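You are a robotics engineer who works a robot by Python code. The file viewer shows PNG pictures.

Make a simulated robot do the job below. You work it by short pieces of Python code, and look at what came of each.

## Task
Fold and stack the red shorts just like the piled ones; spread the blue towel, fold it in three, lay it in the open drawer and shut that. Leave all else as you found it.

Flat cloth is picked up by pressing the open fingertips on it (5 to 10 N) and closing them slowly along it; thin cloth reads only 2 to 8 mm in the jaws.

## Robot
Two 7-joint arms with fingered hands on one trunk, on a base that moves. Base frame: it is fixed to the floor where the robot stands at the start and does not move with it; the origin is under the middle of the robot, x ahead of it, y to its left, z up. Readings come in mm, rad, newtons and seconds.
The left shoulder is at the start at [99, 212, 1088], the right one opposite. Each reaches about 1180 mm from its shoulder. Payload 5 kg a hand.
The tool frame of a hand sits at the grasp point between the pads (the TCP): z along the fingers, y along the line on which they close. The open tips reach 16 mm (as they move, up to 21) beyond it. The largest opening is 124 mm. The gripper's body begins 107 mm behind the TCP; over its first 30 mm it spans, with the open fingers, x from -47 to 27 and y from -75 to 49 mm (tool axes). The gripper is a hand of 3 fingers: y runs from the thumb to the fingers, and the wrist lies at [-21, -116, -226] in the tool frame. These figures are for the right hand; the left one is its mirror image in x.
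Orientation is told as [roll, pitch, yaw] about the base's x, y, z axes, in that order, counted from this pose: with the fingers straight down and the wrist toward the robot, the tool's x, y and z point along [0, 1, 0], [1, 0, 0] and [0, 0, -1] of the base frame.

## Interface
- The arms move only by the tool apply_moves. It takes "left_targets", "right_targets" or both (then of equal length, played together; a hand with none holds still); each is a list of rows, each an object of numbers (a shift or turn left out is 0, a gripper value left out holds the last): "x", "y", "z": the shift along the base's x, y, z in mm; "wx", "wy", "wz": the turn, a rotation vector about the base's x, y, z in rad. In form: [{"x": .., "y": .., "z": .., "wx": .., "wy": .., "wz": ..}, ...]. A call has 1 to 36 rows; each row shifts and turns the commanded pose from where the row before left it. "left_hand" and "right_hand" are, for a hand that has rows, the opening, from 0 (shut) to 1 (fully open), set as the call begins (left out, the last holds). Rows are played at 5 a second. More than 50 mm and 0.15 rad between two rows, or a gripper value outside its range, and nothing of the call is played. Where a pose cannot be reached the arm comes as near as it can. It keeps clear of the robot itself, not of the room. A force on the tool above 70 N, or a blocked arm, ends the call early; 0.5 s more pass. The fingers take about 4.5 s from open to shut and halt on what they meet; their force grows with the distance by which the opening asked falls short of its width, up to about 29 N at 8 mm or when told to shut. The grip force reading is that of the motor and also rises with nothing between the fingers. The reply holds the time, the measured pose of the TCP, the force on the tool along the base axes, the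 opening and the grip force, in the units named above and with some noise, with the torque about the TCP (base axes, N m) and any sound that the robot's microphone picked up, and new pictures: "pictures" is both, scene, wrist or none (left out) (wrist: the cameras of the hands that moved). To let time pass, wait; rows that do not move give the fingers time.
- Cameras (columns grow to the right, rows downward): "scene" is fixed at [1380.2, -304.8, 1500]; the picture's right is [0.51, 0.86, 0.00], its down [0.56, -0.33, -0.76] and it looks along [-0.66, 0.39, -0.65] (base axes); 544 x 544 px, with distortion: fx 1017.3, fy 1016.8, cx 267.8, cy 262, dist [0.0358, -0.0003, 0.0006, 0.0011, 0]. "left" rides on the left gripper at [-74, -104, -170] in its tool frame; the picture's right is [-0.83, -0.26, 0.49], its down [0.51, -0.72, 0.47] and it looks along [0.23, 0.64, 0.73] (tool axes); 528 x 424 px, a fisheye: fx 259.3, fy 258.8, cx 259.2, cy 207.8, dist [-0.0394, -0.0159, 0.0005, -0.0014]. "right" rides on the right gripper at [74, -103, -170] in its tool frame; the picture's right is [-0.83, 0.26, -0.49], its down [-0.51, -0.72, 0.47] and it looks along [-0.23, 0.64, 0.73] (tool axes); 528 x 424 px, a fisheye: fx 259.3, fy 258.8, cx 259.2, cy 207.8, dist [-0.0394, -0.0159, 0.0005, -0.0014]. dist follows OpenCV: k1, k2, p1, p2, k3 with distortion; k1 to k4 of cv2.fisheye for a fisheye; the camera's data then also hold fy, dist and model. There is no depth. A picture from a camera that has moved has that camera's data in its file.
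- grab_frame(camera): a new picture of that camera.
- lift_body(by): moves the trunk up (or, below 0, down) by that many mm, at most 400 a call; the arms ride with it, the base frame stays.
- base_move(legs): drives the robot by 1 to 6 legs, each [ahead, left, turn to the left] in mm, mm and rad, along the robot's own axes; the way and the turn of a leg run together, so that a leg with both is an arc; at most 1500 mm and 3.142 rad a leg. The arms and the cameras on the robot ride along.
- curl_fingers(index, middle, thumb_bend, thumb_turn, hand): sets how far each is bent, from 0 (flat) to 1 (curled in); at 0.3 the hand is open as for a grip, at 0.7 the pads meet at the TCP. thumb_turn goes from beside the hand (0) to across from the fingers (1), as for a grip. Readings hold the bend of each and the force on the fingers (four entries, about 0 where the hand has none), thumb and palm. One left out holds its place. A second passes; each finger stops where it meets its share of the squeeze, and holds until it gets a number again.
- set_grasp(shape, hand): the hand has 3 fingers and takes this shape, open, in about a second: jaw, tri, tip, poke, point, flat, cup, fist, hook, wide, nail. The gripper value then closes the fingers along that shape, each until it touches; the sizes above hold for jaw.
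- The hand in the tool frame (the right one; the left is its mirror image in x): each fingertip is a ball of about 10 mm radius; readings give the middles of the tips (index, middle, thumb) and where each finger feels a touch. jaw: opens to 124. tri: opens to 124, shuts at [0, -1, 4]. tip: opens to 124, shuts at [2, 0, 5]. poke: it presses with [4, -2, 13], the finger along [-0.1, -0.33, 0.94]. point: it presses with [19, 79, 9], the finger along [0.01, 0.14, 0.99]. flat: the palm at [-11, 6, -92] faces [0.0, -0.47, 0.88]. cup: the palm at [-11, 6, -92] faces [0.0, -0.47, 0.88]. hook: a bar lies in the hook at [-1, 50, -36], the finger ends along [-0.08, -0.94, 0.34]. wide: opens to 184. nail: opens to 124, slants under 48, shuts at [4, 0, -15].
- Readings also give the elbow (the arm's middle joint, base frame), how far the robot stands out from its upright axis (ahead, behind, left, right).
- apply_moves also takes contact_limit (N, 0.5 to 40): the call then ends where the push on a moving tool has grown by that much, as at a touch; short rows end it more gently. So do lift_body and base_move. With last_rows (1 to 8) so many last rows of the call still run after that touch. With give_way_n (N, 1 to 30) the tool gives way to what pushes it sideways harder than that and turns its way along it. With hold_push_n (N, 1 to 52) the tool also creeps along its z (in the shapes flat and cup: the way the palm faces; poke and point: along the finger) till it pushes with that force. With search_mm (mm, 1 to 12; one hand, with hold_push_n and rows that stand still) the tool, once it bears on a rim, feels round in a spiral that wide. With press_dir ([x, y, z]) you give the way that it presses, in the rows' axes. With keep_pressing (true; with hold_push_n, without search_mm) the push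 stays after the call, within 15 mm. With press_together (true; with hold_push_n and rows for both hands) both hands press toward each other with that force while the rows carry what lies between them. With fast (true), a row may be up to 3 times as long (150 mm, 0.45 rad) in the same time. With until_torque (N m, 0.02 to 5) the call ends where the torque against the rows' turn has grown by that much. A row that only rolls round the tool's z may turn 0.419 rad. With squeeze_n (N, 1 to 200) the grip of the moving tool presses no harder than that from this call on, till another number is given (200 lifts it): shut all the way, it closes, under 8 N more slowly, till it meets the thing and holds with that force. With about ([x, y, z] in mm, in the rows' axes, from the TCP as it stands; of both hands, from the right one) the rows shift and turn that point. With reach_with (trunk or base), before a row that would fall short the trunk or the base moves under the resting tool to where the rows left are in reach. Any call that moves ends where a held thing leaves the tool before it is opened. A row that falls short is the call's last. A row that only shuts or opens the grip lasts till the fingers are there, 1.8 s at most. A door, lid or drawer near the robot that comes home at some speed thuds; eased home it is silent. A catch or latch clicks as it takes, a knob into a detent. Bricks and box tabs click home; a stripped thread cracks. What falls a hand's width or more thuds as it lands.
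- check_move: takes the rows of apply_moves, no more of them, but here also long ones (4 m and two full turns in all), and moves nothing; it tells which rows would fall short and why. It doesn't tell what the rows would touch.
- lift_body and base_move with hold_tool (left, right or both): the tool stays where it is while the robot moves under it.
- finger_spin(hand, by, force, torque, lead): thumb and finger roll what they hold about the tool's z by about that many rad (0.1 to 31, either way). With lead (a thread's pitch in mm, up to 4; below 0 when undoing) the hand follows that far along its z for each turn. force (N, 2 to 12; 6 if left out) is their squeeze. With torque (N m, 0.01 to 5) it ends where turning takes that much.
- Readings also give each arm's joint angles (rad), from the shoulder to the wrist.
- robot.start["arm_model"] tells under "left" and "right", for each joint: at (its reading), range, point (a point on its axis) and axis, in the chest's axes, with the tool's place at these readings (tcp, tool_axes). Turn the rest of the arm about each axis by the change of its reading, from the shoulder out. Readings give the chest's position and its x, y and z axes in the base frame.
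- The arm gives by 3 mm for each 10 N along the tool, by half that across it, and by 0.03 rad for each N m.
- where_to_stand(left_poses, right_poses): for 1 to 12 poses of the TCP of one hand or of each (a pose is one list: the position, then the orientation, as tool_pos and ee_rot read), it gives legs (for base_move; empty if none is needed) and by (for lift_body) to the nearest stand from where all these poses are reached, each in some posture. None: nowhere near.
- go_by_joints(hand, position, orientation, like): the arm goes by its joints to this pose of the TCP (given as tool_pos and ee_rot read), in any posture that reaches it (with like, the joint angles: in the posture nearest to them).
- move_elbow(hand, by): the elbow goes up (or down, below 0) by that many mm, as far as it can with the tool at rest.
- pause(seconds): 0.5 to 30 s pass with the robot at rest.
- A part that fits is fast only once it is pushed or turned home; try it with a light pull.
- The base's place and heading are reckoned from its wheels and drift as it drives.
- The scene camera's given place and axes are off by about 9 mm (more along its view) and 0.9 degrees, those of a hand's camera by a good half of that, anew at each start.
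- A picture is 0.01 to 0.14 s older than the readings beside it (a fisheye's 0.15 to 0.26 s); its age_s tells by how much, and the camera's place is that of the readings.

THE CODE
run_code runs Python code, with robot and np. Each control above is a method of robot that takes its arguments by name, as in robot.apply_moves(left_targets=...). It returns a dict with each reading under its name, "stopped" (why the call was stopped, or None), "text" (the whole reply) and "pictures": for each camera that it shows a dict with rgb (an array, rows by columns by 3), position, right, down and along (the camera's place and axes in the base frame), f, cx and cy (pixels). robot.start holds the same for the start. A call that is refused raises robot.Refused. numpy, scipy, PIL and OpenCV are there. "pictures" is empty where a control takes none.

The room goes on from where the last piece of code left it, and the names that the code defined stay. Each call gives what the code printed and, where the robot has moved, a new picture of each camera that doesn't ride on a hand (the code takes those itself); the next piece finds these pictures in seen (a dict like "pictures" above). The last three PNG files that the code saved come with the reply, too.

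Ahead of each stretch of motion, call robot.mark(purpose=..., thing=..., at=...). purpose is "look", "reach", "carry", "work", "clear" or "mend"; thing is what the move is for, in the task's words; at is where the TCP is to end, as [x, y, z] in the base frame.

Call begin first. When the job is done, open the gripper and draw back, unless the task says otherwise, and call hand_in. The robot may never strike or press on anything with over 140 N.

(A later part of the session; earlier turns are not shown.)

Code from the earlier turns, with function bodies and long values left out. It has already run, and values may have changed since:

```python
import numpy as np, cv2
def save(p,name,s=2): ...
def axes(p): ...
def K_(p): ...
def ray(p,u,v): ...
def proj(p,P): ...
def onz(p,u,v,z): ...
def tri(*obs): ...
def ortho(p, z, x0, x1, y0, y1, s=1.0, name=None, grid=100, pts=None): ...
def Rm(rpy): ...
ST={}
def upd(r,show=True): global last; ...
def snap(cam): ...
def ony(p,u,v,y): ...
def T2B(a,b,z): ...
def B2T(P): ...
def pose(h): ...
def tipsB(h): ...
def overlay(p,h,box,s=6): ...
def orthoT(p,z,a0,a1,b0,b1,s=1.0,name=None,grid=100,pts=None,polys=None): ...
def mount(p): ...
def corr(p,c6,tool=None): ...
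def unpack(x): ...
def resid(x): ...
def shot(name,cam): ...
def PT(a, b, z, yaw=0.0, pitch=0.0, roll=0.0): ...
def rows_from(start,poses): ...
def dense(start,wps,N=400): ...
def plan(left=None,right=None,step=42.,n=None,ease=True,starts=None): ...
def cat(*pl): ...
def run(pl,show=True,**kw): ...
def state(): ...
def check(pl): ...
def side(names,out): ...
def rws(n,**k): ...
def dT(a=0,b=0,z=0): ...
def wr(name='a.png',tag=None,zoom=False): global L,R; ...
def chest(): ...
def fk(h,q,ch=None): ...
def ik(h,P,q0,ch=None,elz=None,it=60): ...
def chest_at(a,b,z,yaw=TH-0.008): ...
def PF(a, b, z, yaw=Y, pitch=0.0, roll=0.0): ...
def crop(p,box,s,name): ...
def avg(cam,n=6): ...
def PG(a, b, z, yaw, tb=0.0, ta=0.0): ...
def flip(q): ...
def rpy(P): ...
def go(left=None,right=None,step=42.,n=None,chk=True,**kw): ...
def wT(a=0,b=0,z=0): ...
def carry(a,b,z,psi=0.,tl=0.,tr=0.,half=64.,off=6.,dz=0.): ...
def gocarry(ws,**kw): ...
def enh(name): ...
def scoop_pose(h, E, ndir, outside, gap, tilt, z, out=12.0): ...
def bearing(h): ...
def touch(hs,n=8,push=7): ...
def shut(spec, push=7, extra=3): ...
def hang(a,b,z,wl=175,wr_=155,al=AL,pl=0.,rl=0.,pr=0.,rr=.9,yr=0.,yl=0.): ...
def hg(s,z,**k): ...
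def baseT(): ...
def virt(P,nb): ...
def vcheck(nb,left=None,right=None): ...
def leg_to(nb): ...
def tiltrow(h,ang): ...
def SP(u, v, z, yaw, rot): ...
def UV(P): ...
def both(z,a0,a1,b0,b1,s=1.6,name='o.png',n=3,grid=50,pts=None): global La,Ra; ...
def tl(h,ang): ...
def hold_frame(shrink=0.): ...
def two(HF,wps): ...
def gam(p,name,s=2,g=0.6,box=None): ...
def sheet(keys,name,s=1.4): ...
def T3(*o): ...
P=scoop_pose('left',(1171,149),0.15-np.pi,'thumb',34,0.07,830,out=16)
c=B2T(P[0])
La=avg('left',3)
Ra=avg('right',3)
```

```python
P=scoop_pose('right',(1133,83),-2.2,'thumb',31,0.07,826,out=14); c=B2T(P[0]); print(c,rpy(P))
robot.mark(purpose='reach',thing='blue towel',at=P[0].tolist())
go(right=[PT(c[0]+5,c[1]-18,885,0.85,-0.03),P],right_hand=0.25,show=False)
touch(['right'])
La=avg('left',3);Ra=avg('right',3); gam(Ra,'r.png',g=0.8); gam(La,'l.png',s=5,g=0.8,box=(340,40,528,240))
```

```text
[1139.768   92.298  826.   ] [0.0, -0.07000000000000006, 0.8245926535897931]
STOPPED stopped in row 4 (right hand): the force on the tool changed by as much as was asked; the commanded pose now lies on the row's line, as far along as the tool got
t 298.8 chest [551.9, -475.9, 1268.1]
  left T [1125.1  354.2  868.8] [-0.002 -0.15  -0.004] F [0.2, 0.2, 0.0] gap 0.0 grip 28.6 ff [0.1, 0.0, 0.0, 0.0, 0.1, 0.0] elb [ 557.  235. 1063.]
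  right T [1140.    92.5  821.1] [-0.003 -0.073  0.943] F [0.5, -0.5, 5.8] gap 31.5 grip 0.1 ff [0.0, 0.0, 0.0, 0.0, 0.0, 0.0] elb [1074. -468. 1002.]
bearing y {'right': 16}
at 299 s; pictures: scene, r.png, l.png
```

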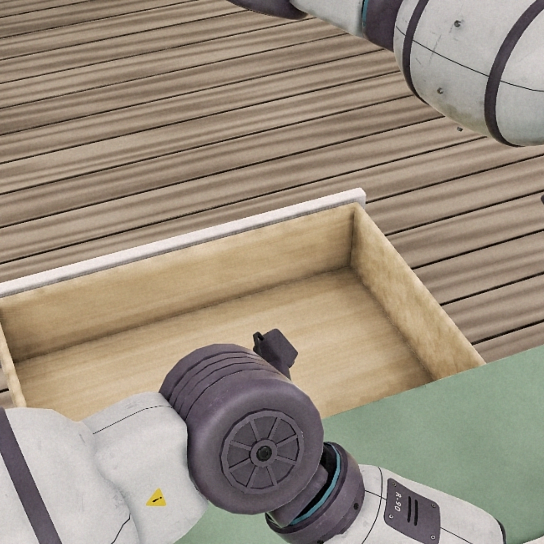

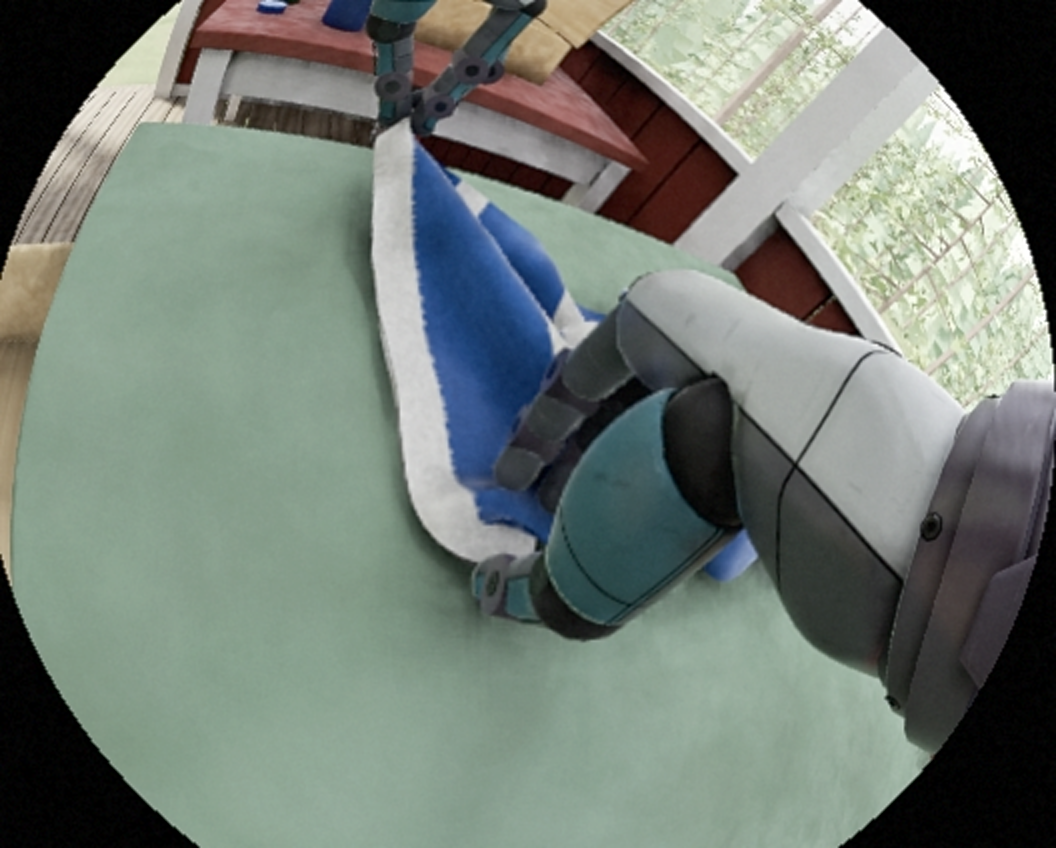

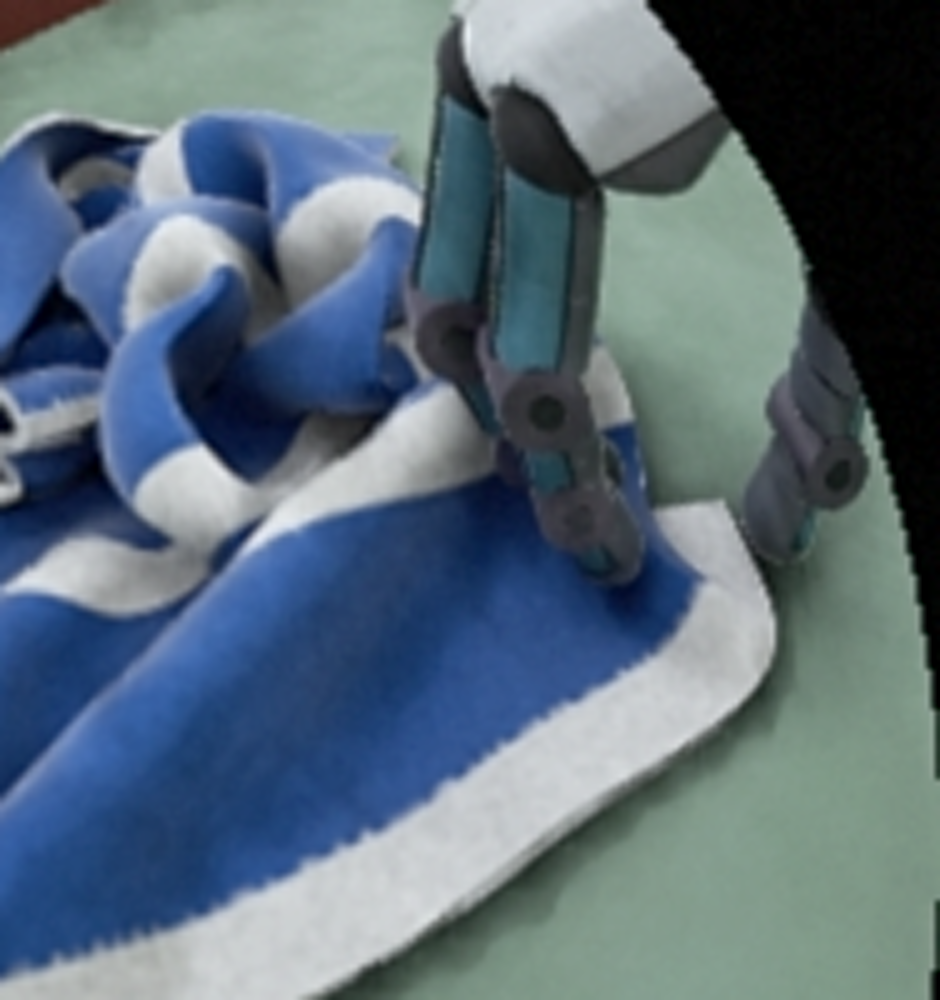

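```python
state()
robot.mark(purpose='work',thing='blue towel',at=T2B(1145,99,821).tolist())
run({'right_targets':[tl('right',-0.04),tl('right',-0.04),dT(0),dT(0),dT(0)]},hold_push_n=7)
print(bearing('right'))
```

```text
t 298.8 chest [551.9, -475.9, 1268.1]
  left T [1125.1  354.2  868.8] [-0.002 -0.15  -0.004] F [0.2, 0.2, 0.0] gap 0.0 grip 28.6 ff [0.1, 0.0, 0.0, 0.0, 0.1, 0.0] elb [ 557.  235. 1063.]
  right T [1140.    92.5  821.1] [-0.003 -0.073  0.943] F [0.5, -0.5, 5.8] gap 31.5 grip 0.1 ff [0.0, 0.0, 0.0, 0.0, 0.0, 0.0] elb [1074. -468. 1002.]
t 300.1 chest [551.7, -476.1, 1268.0]
  left T [1124.9  354.1  868.9] [-0.002 -0.15  -0.004] F [0.2, 0.1, 0.1] gap 0.0 grip 28.4 ff [0.0, 0.1, 0.0, 0.1, 0.1, 0.0] elb [ 557.  235. 1063.]
  right T [1139.2   92.6  821. ] [ 0.002 -0.149  0.943] F [-0.2, -1.2, 7.7] gap 30.2 grip 0.0 ff [0.1, 0.1, 0.0, 0.0, 5.3, 0.0] elb [1070. -481.  990.]
-21
at 300 s; pictures: scene
```

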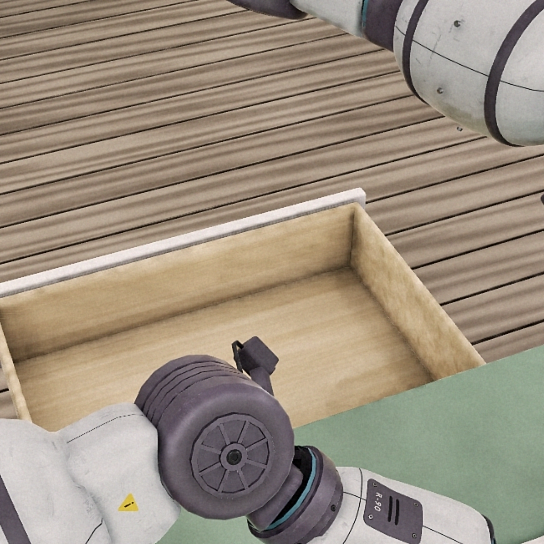

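```python
shut({'right':(0.94,7)},push=6)
go(right=[PT(1140,92,845,0.85,-0.15),PT(1125,72,872,0.5,-0.15)],step=16)
La=avg('left',3);Ra=avg('right',3); gam(Ra,'r.png',g=0.8); gam(La,'l.png',g=0.8)
```

```text
t 303.8 chest [551.9, -475.9, 1268.0]
  left T [1125.   354.4  868.8] [-0.002 -0.15  -0.004] F [0.4, 0.2, 0.1] gap 0.0 grip 28.8 ff [0.1, 0.0, 0.1, 0.0, 0.0, 0.0] elb [ 557.  235. 1063.]
  right T [1143.2   98.4  821.8] [ 0.002 -0.15   0.943] F [-0.1, -0.7, 5.5] gap 0.0 grip 28.8 ff [0.0, 0.0, 0.0, 0.1, 0.0, 0.0] elb [1070. -475.  992.]
{'right': [[10.0, 3.0, 3.7], [-14.9, 6.4, 3.4], [-1.5, -4.6, 2.7]]}
t 306.6 chest [552.4, -475.5, 1268.0]
  left T [1125.2  354.4  868.2] [-0.002 -0.15  -0.004] F [0.3, 0.3, -0.2] gap 0.0 grip 29.9 ff [0.0, 0.0, 0.0, 0.1, 0.1, 0.0] elb [ 557.  235. 1063.]
  right T [1126.    72.5  868.1] [ 0.    -0.152  0.503] F [0.5, -0.3, 0.3] gap 0.0 grip 0.1 ff [0.0, 0.1, 0.0, 0.0, 0.1, 0.1] elb [1050. -448.  980.]
at 307 s; pictures: scene, r.png, l.png
```

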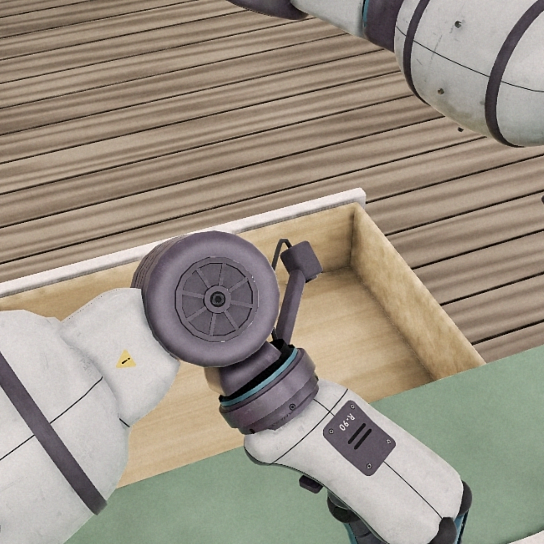

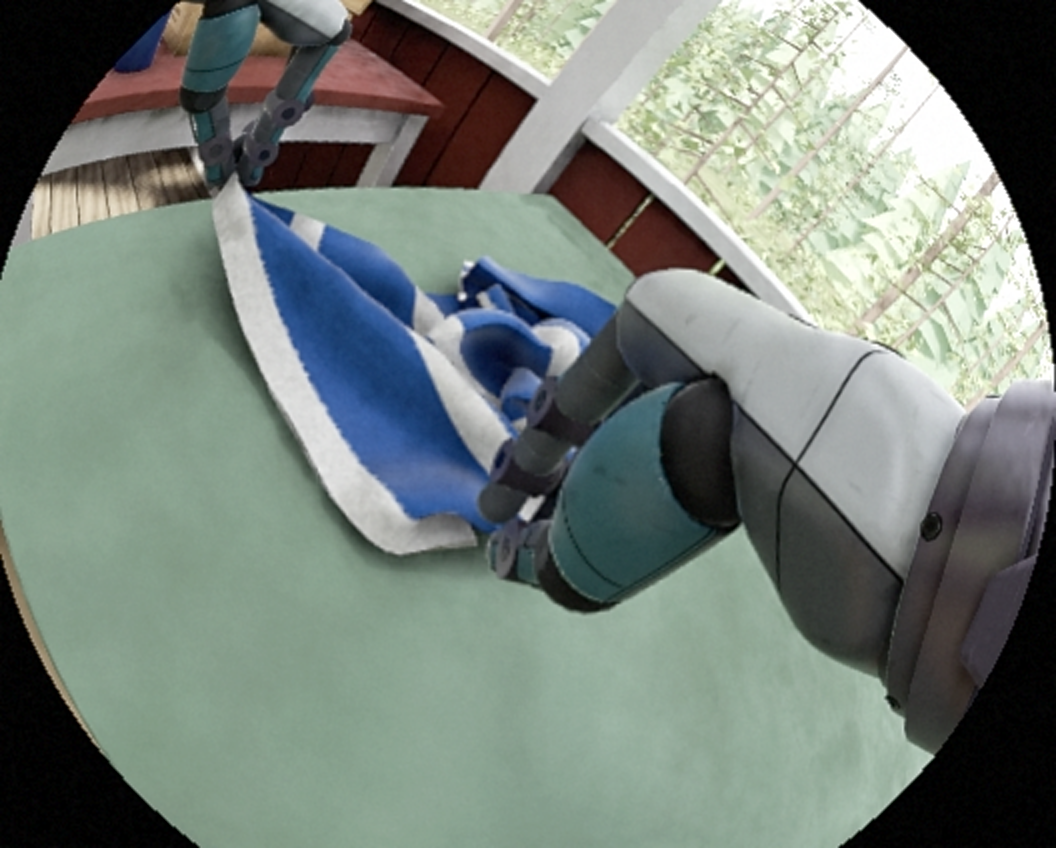

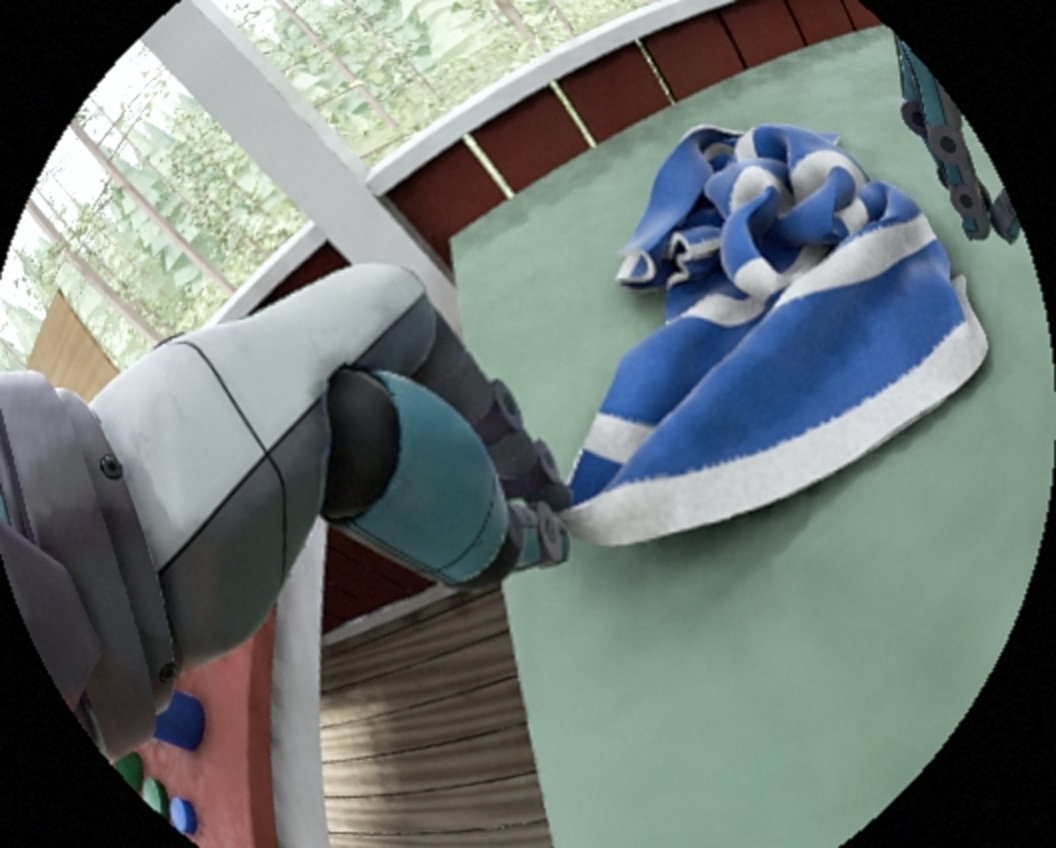

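```python
both(808,1040,1260,20,220,s=3.4,n=5,grid=25)
gam(Ra,'r.png',s=8,g=0.8,box=(160,200,290,310)); gam(La,'l.png',s=8,g=0.8,box=(420,100,520,210))
print(T3((La,957/2,275/2),(Ra,466/2,517/2)),T3((La,987/2,348/2),(Ra,395/2,553/2)))
```

```text
(array([1144.,   92.,  819.]), array([0.8, 0.8])) (array([1110.,  101.,  796.]), array([2.3, 2.3]))
at 307 s; pictures: o.png, r.png, l.png
```

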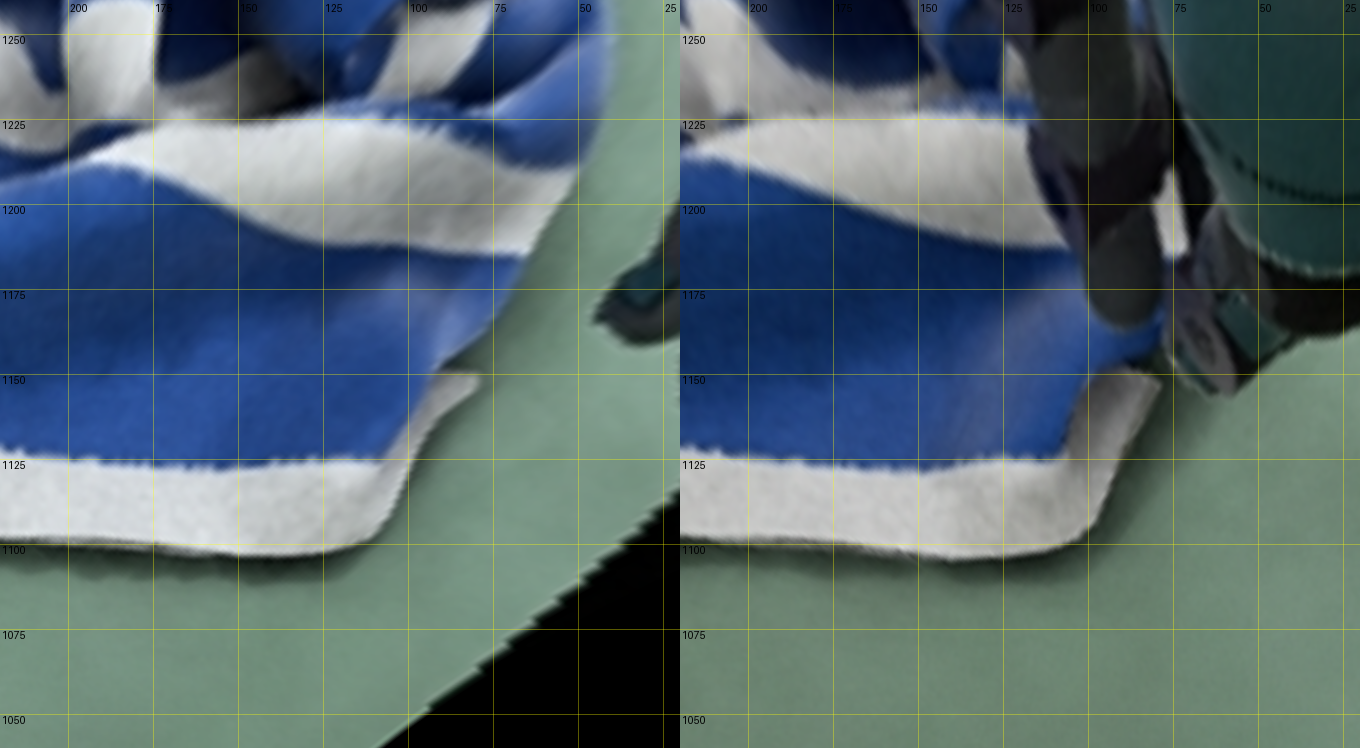

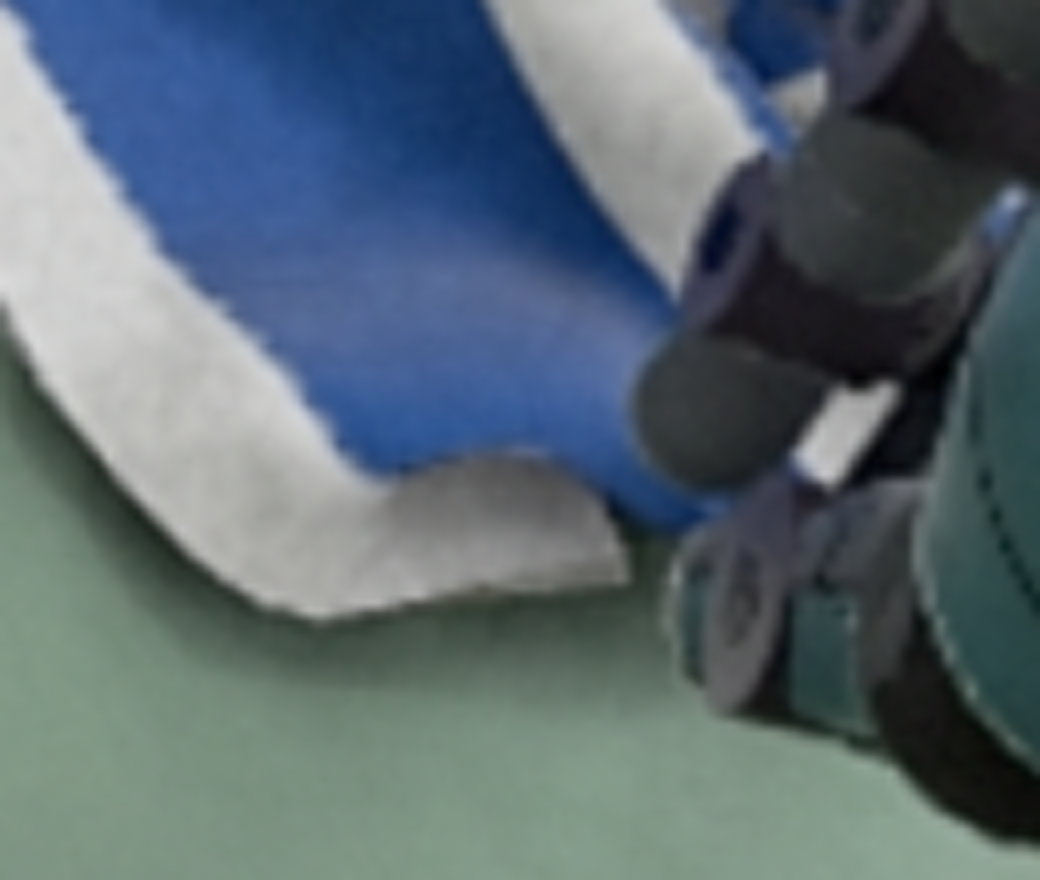

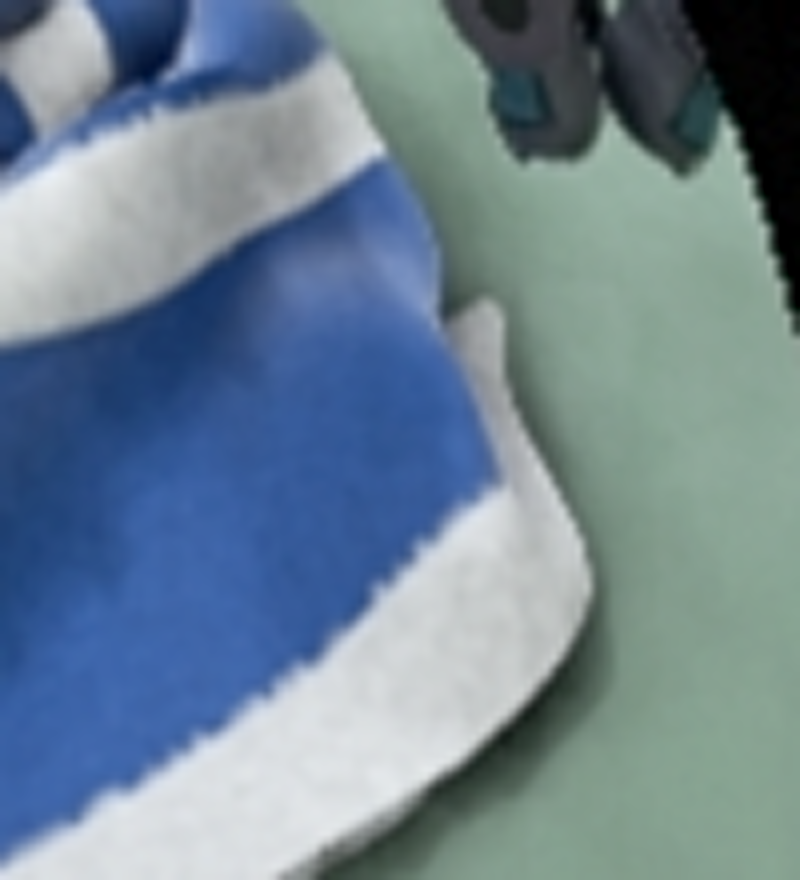

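```python
robot.mark(purpose='mend',thing='blue towel',at=T2B(1135,65,823).tolist())
yaw=1.0; d=np.array([np.cos(yaw),np.sin(yaw)]); tip=np.array([1141,86]); c=tip+d*25.5
go(right=[PT(c[0]-8,c[1]-10,858,0.8,-0.25),PT(c[0],c[1],834,yaw,-0.3)],right_hand=0.27,n=7,show=False)
run({'right_targets':rws(5,z=-2.5)},contact_limit=2.5,show=False)
print(B2T(tipsB('right')[2]),ST['right_force'],ST['right_finger forces'])
La=avg('left',3);Ra=avg('right',3); gam(Ra,'r.png',s=6,g=0.8,box=(160,180,320,330)); gam(La,'l.png',s=7,g=0.8,box=(400,80,528,220))
```

```text
STOPPED stopped in row 5 (right hand): the force on the tool changed by as much as was asked; the commanded pose now lies on the row's line, as far along as the tool got
[1141.301   86.89   815.844] [0.6, -0.5, 1.4] [0.0, 0.0, 0.1, 0.0, 0.1, 0.0]
at 310 s; pictures: scene, r.png, l.png
```

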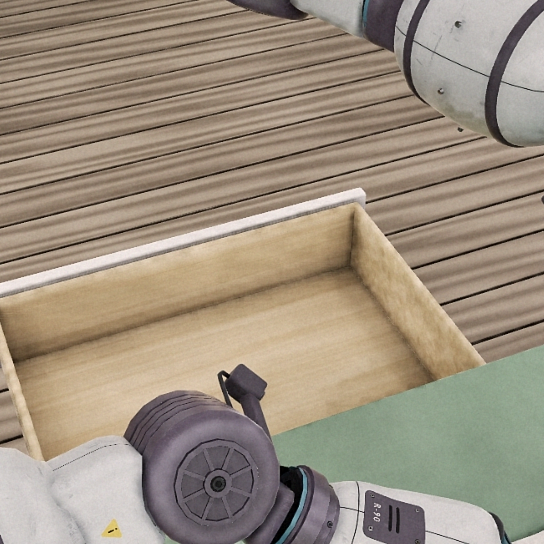

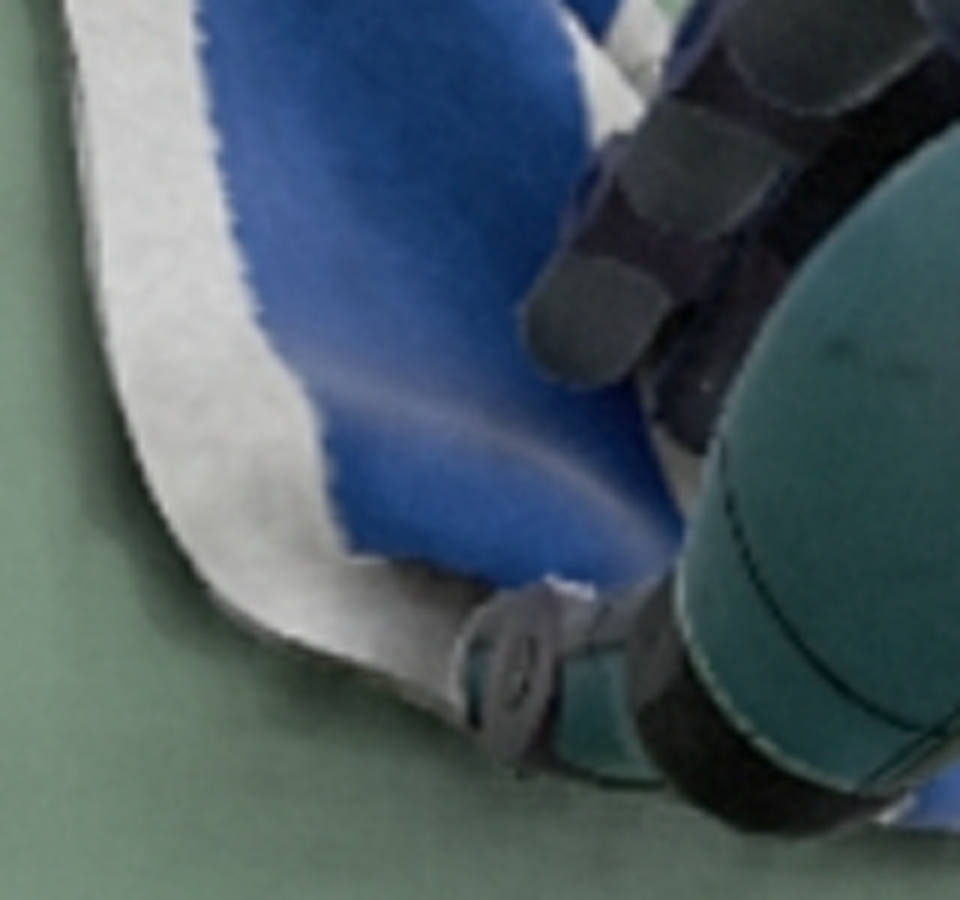

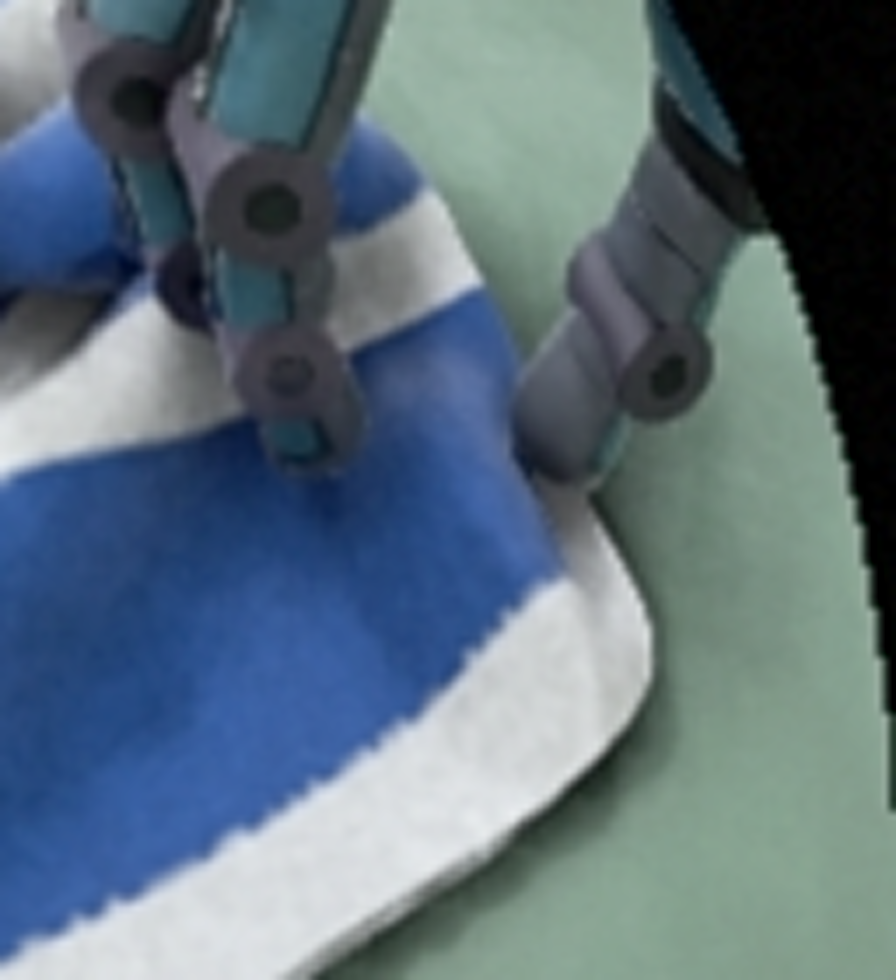

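```python
run({'right_targets':[dT(0)]+[dT(-4.6,-5.4)]*7},hold_push_n=3.5)
print(B2T(tipsB('right')[2]))
La=avg('left',3);Ra=avg('right',3); gam(Ra,'r.png',s=5,g=0.8,box=(140,160,340,340)); gam(La,'l.png',s=6,g=0.8,box=(380,70,528,230))
```

```text
t 312.2 chest [551.7, -476.0, 1268.4]
  left T [1125.   354.   868.6] [-0.002 -0.15  -0.004] F [0.3, 0.1, -0.1] gap 0.0 grip 28.8 ff [0.0, 0.0, 0.0, 0.1, 0.1, 0.1] elb [ 557.  235. 1063.]
  right T [1123.5   71.4  824.8] [-0.001 -0.297  0.997] F [2.8, 1.9, 9.7] gap 32.3 grip 0.0 ff [0.0, 0.1, 0.0, 0.0, 0.0, 0.0] elb [1068. -529.  972.]
[1110.739   53.473  814.811]
at 312 s; pictures: scene, r.png, l.png
```

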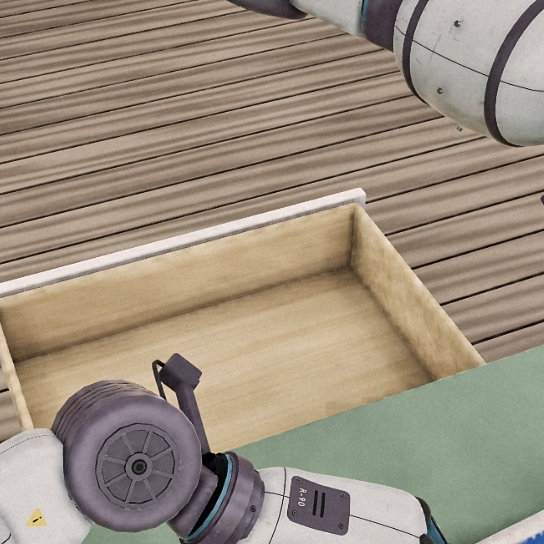

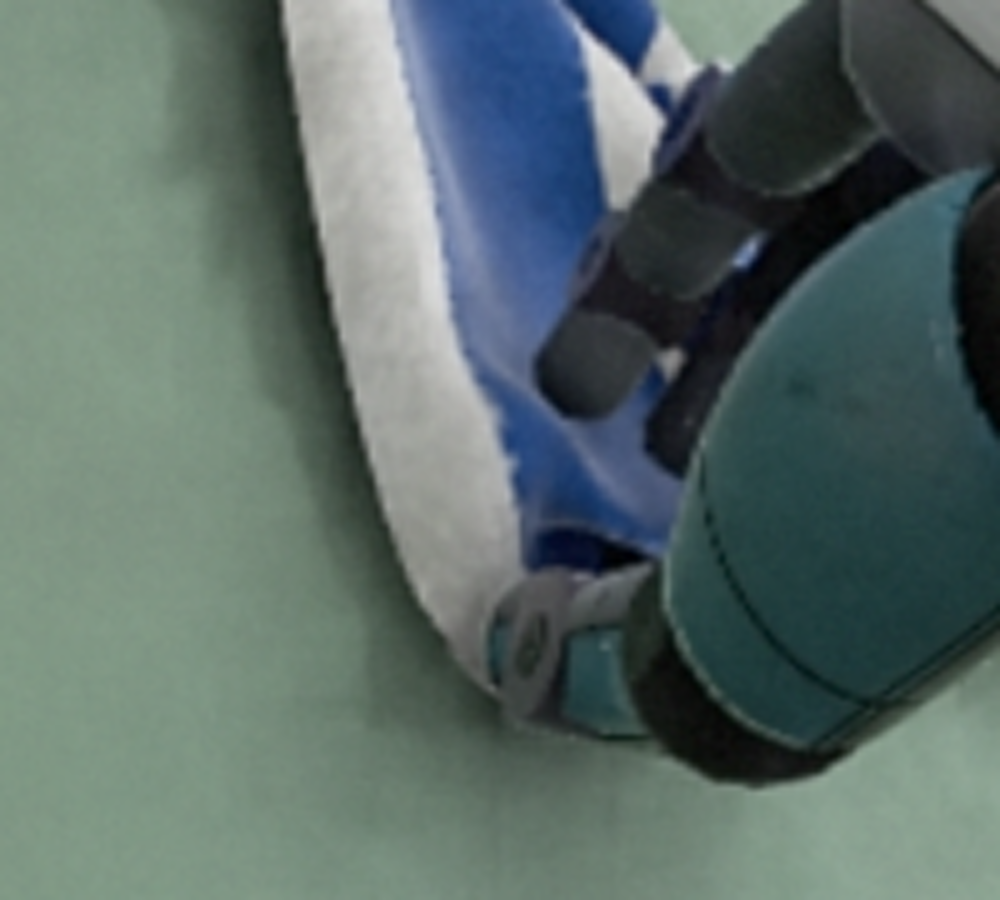

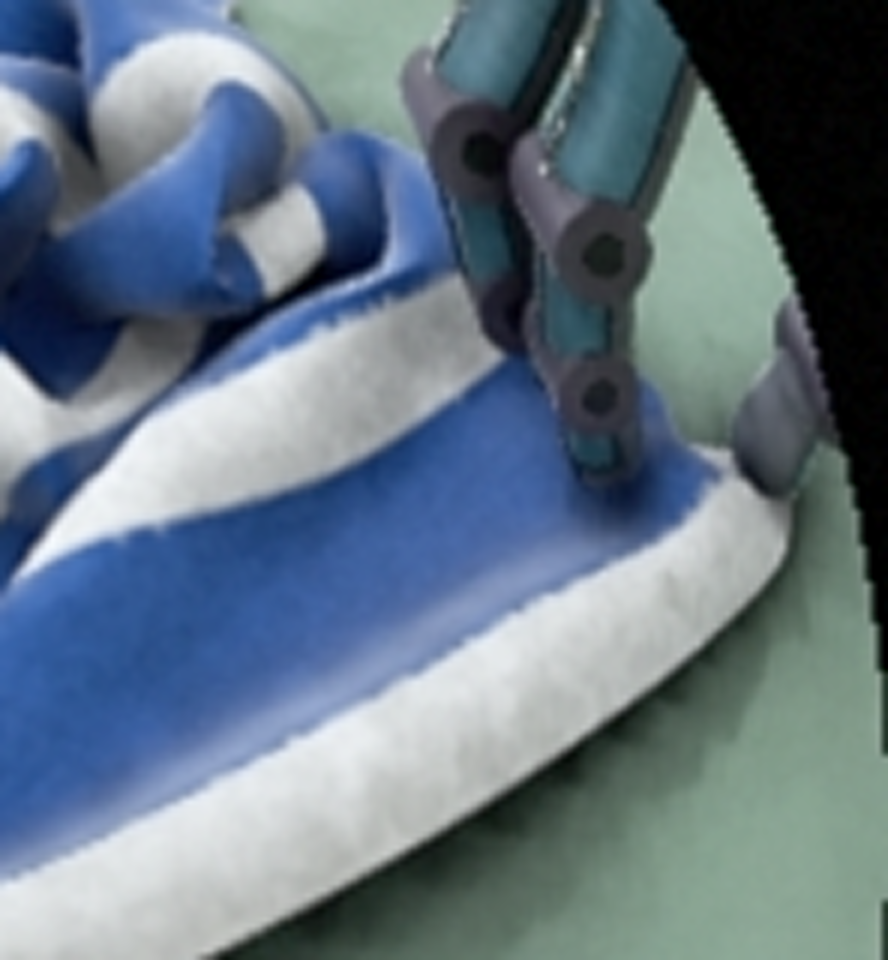

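```python
robot.mark(purpose='reach',thing='blue towel',at=T2B(1108,70,822).tolist())
go(right=[PT(1120,69,848,0.9,-0.25),PT(1100,62,868,0.3,-0.07)],right_hand=0.3,n=7)
both(805,1020,1220,0,200,s=3.4,n=4,grid=25); gam(La,'l.png',s=6,g=0.8,box=(380,70,528,230))
```

```text
t 314.3 chest [552.1, -475.7, 1268.7]
  left T [1125.4  354.5  868.7] [-0.002 -0.15  -0.004] F [0.4, 0.3, 0.1] gap 0.0 grip 28.6 ff [0.1, 0.0, 0.1, 0.1, 0.1, 0.0] elb [ 557.  236. 1064.]
  right T [1099.5   61.8  863.4] [-0.002 -0.072  0.299] F [0.8, -0.6, 0.6] gap 37.4 grip 0.0 ff [0.0, 0.0, 0.1, 0.1, 0.0, 0.0] elb [1040. -424.  981.]
at 314 s; pictures: scene, o2.png, o.png, l.png
```

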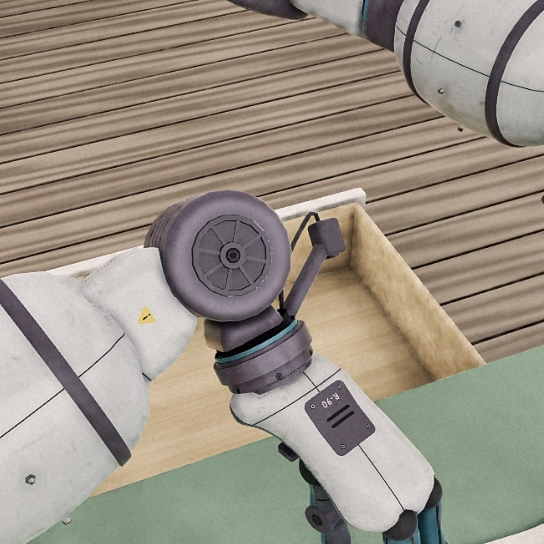

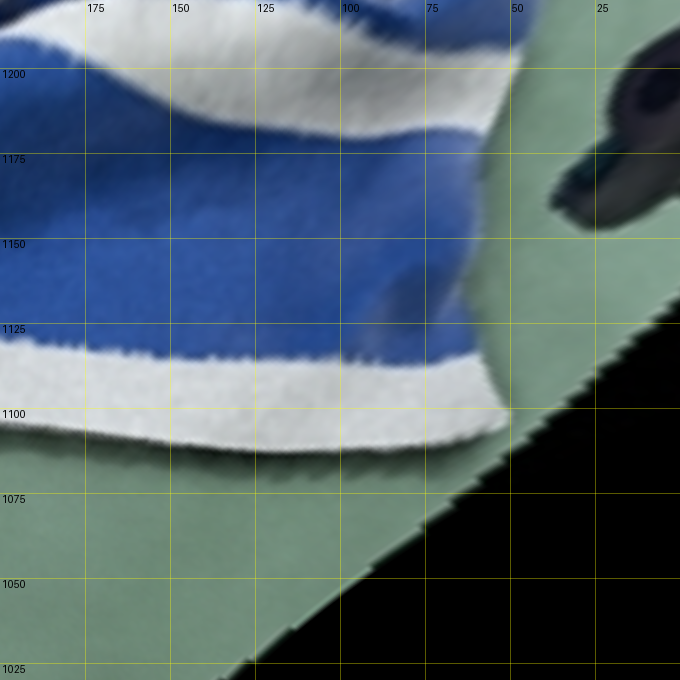

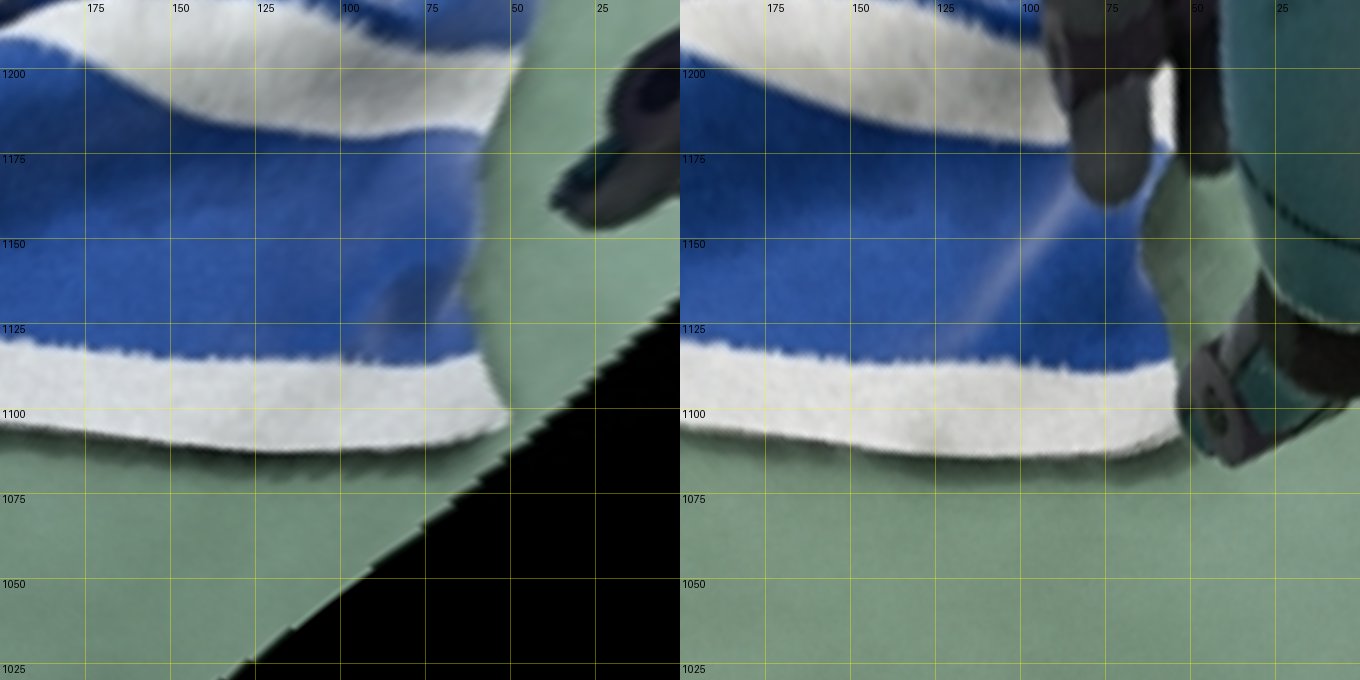

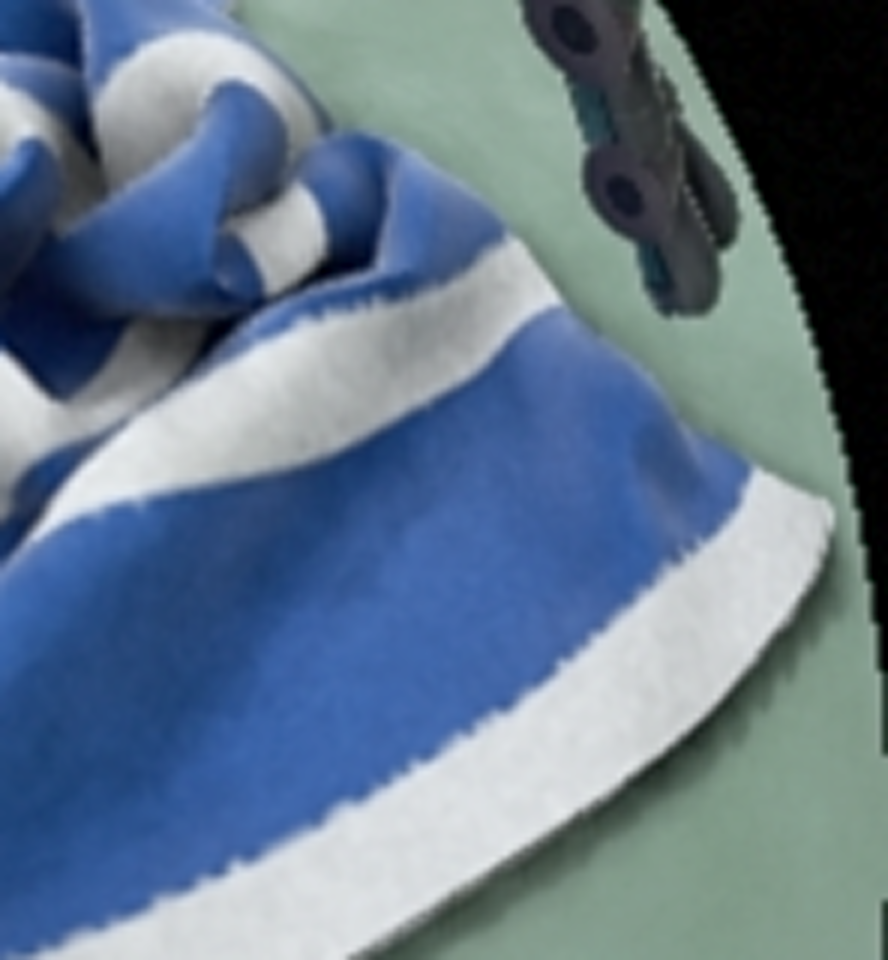

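```python
P=scoop_pose('right',(1088,73),0.25-np.pi,'thumb',38,0.06,827,out=14); c=B2T(P[0]); print(c)
go(right=[P],n=4,show=False)
touch(['right'])
if bearing('right')>-5: run({'right_targets':[tl('right',-0.03),dT(0),dT(0)]},hold_push_n=7); print(bearing('right'))
robot.mark(purpose='work',thing='blue towel',at=T2B(1112,80,870).tolist())
shut({'right':(0.25,11)},push=7)
go(right=[PT(1113,80,846,0.25,-0.1),PT(1116,76,872,0.15,-0.15)],step=16)
La=avg('left',3);Ra=avg('right',3); gam(Ra,'r.png',g=0.8); gam(La,'l.png',g=0.8)
```

```text
[1102.534   76.711  827.   ]
STOPPED stopped in row 5 (right hand): the force on the tool changed by as much as was asked; the commanded pose now lies on the row's line, as far along as the tool got
t 318.4 chest [551.3, -476.3, 1269.3]
  left T [1125.1  354.6  870. ] [-0.002 -0.15  -0.004] F [0.4, 0.3, -0.2] gap 0.0 grip 28.8 ff [0.0, 0.0, 0.0, 0.1, 0.0, 0.0] elb [ 557.  236. 1064.]
  right T [1102.6   76.3  817.9] [ 0.005 -0.054  0.253] F [0.9, -1.1, 7.9] gap 37.9 grip 0.0 ff [0.0, 0.0, 0.0, 0.0, 6.5, 0.0] elb [1068. -412. 1032.]
bearing y {'right': -37}
t 322.8 chest [551.3, -476.0, 1269.3]
  left T [1125.1  354.7  870.1] [-0.002 -0.15  -0.004] F [0.3, -0.6, -0.5] gap 0.0 grip 28.9 ff [0.0, 0.0, 0.0, 0.1, 0.0, 0.0] elb [ 557.  236. 1064.]
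  right T [1113.    80.2  818.9] [ 0.007 -0.058  0.255] F [-1.2, 0.4, 6.8] gap 0.0 grip 29.0 ff [0.1, 0.0, 0.1, 0.1, 0.1, 0.0] elb [1068. -411. 1034.]
{'right': [[8.4, 2.6, 3.7], [-15.7, 1.0, 4.2], [-1.8, -7.1, 2.8]]}
t 324.4 chest [551.9, -475.5, 1269.6]
  left T [1125.6  355.   869.6] [-0.002 -0.15  -0.004] F [0.4, 0.5, -0.2] gap 0.0 grip 29.2 ff [0.0, 0.0, 0.0, 0.0, 0.0, 0.1] elb [ 557.  236. 1065.]
  right T [1117.9   75.2  867.7] [-0.007 -0.15   0.147] F [0.8, -0.3, 0.2] gap 0.0 grip 28.8 ff [0.0, 0.0, 0.1, 0.0, 0.0, 0.0] elb [1080. -396. 1070.]
at 324 s; pictures: scene, r.png, l.png
```

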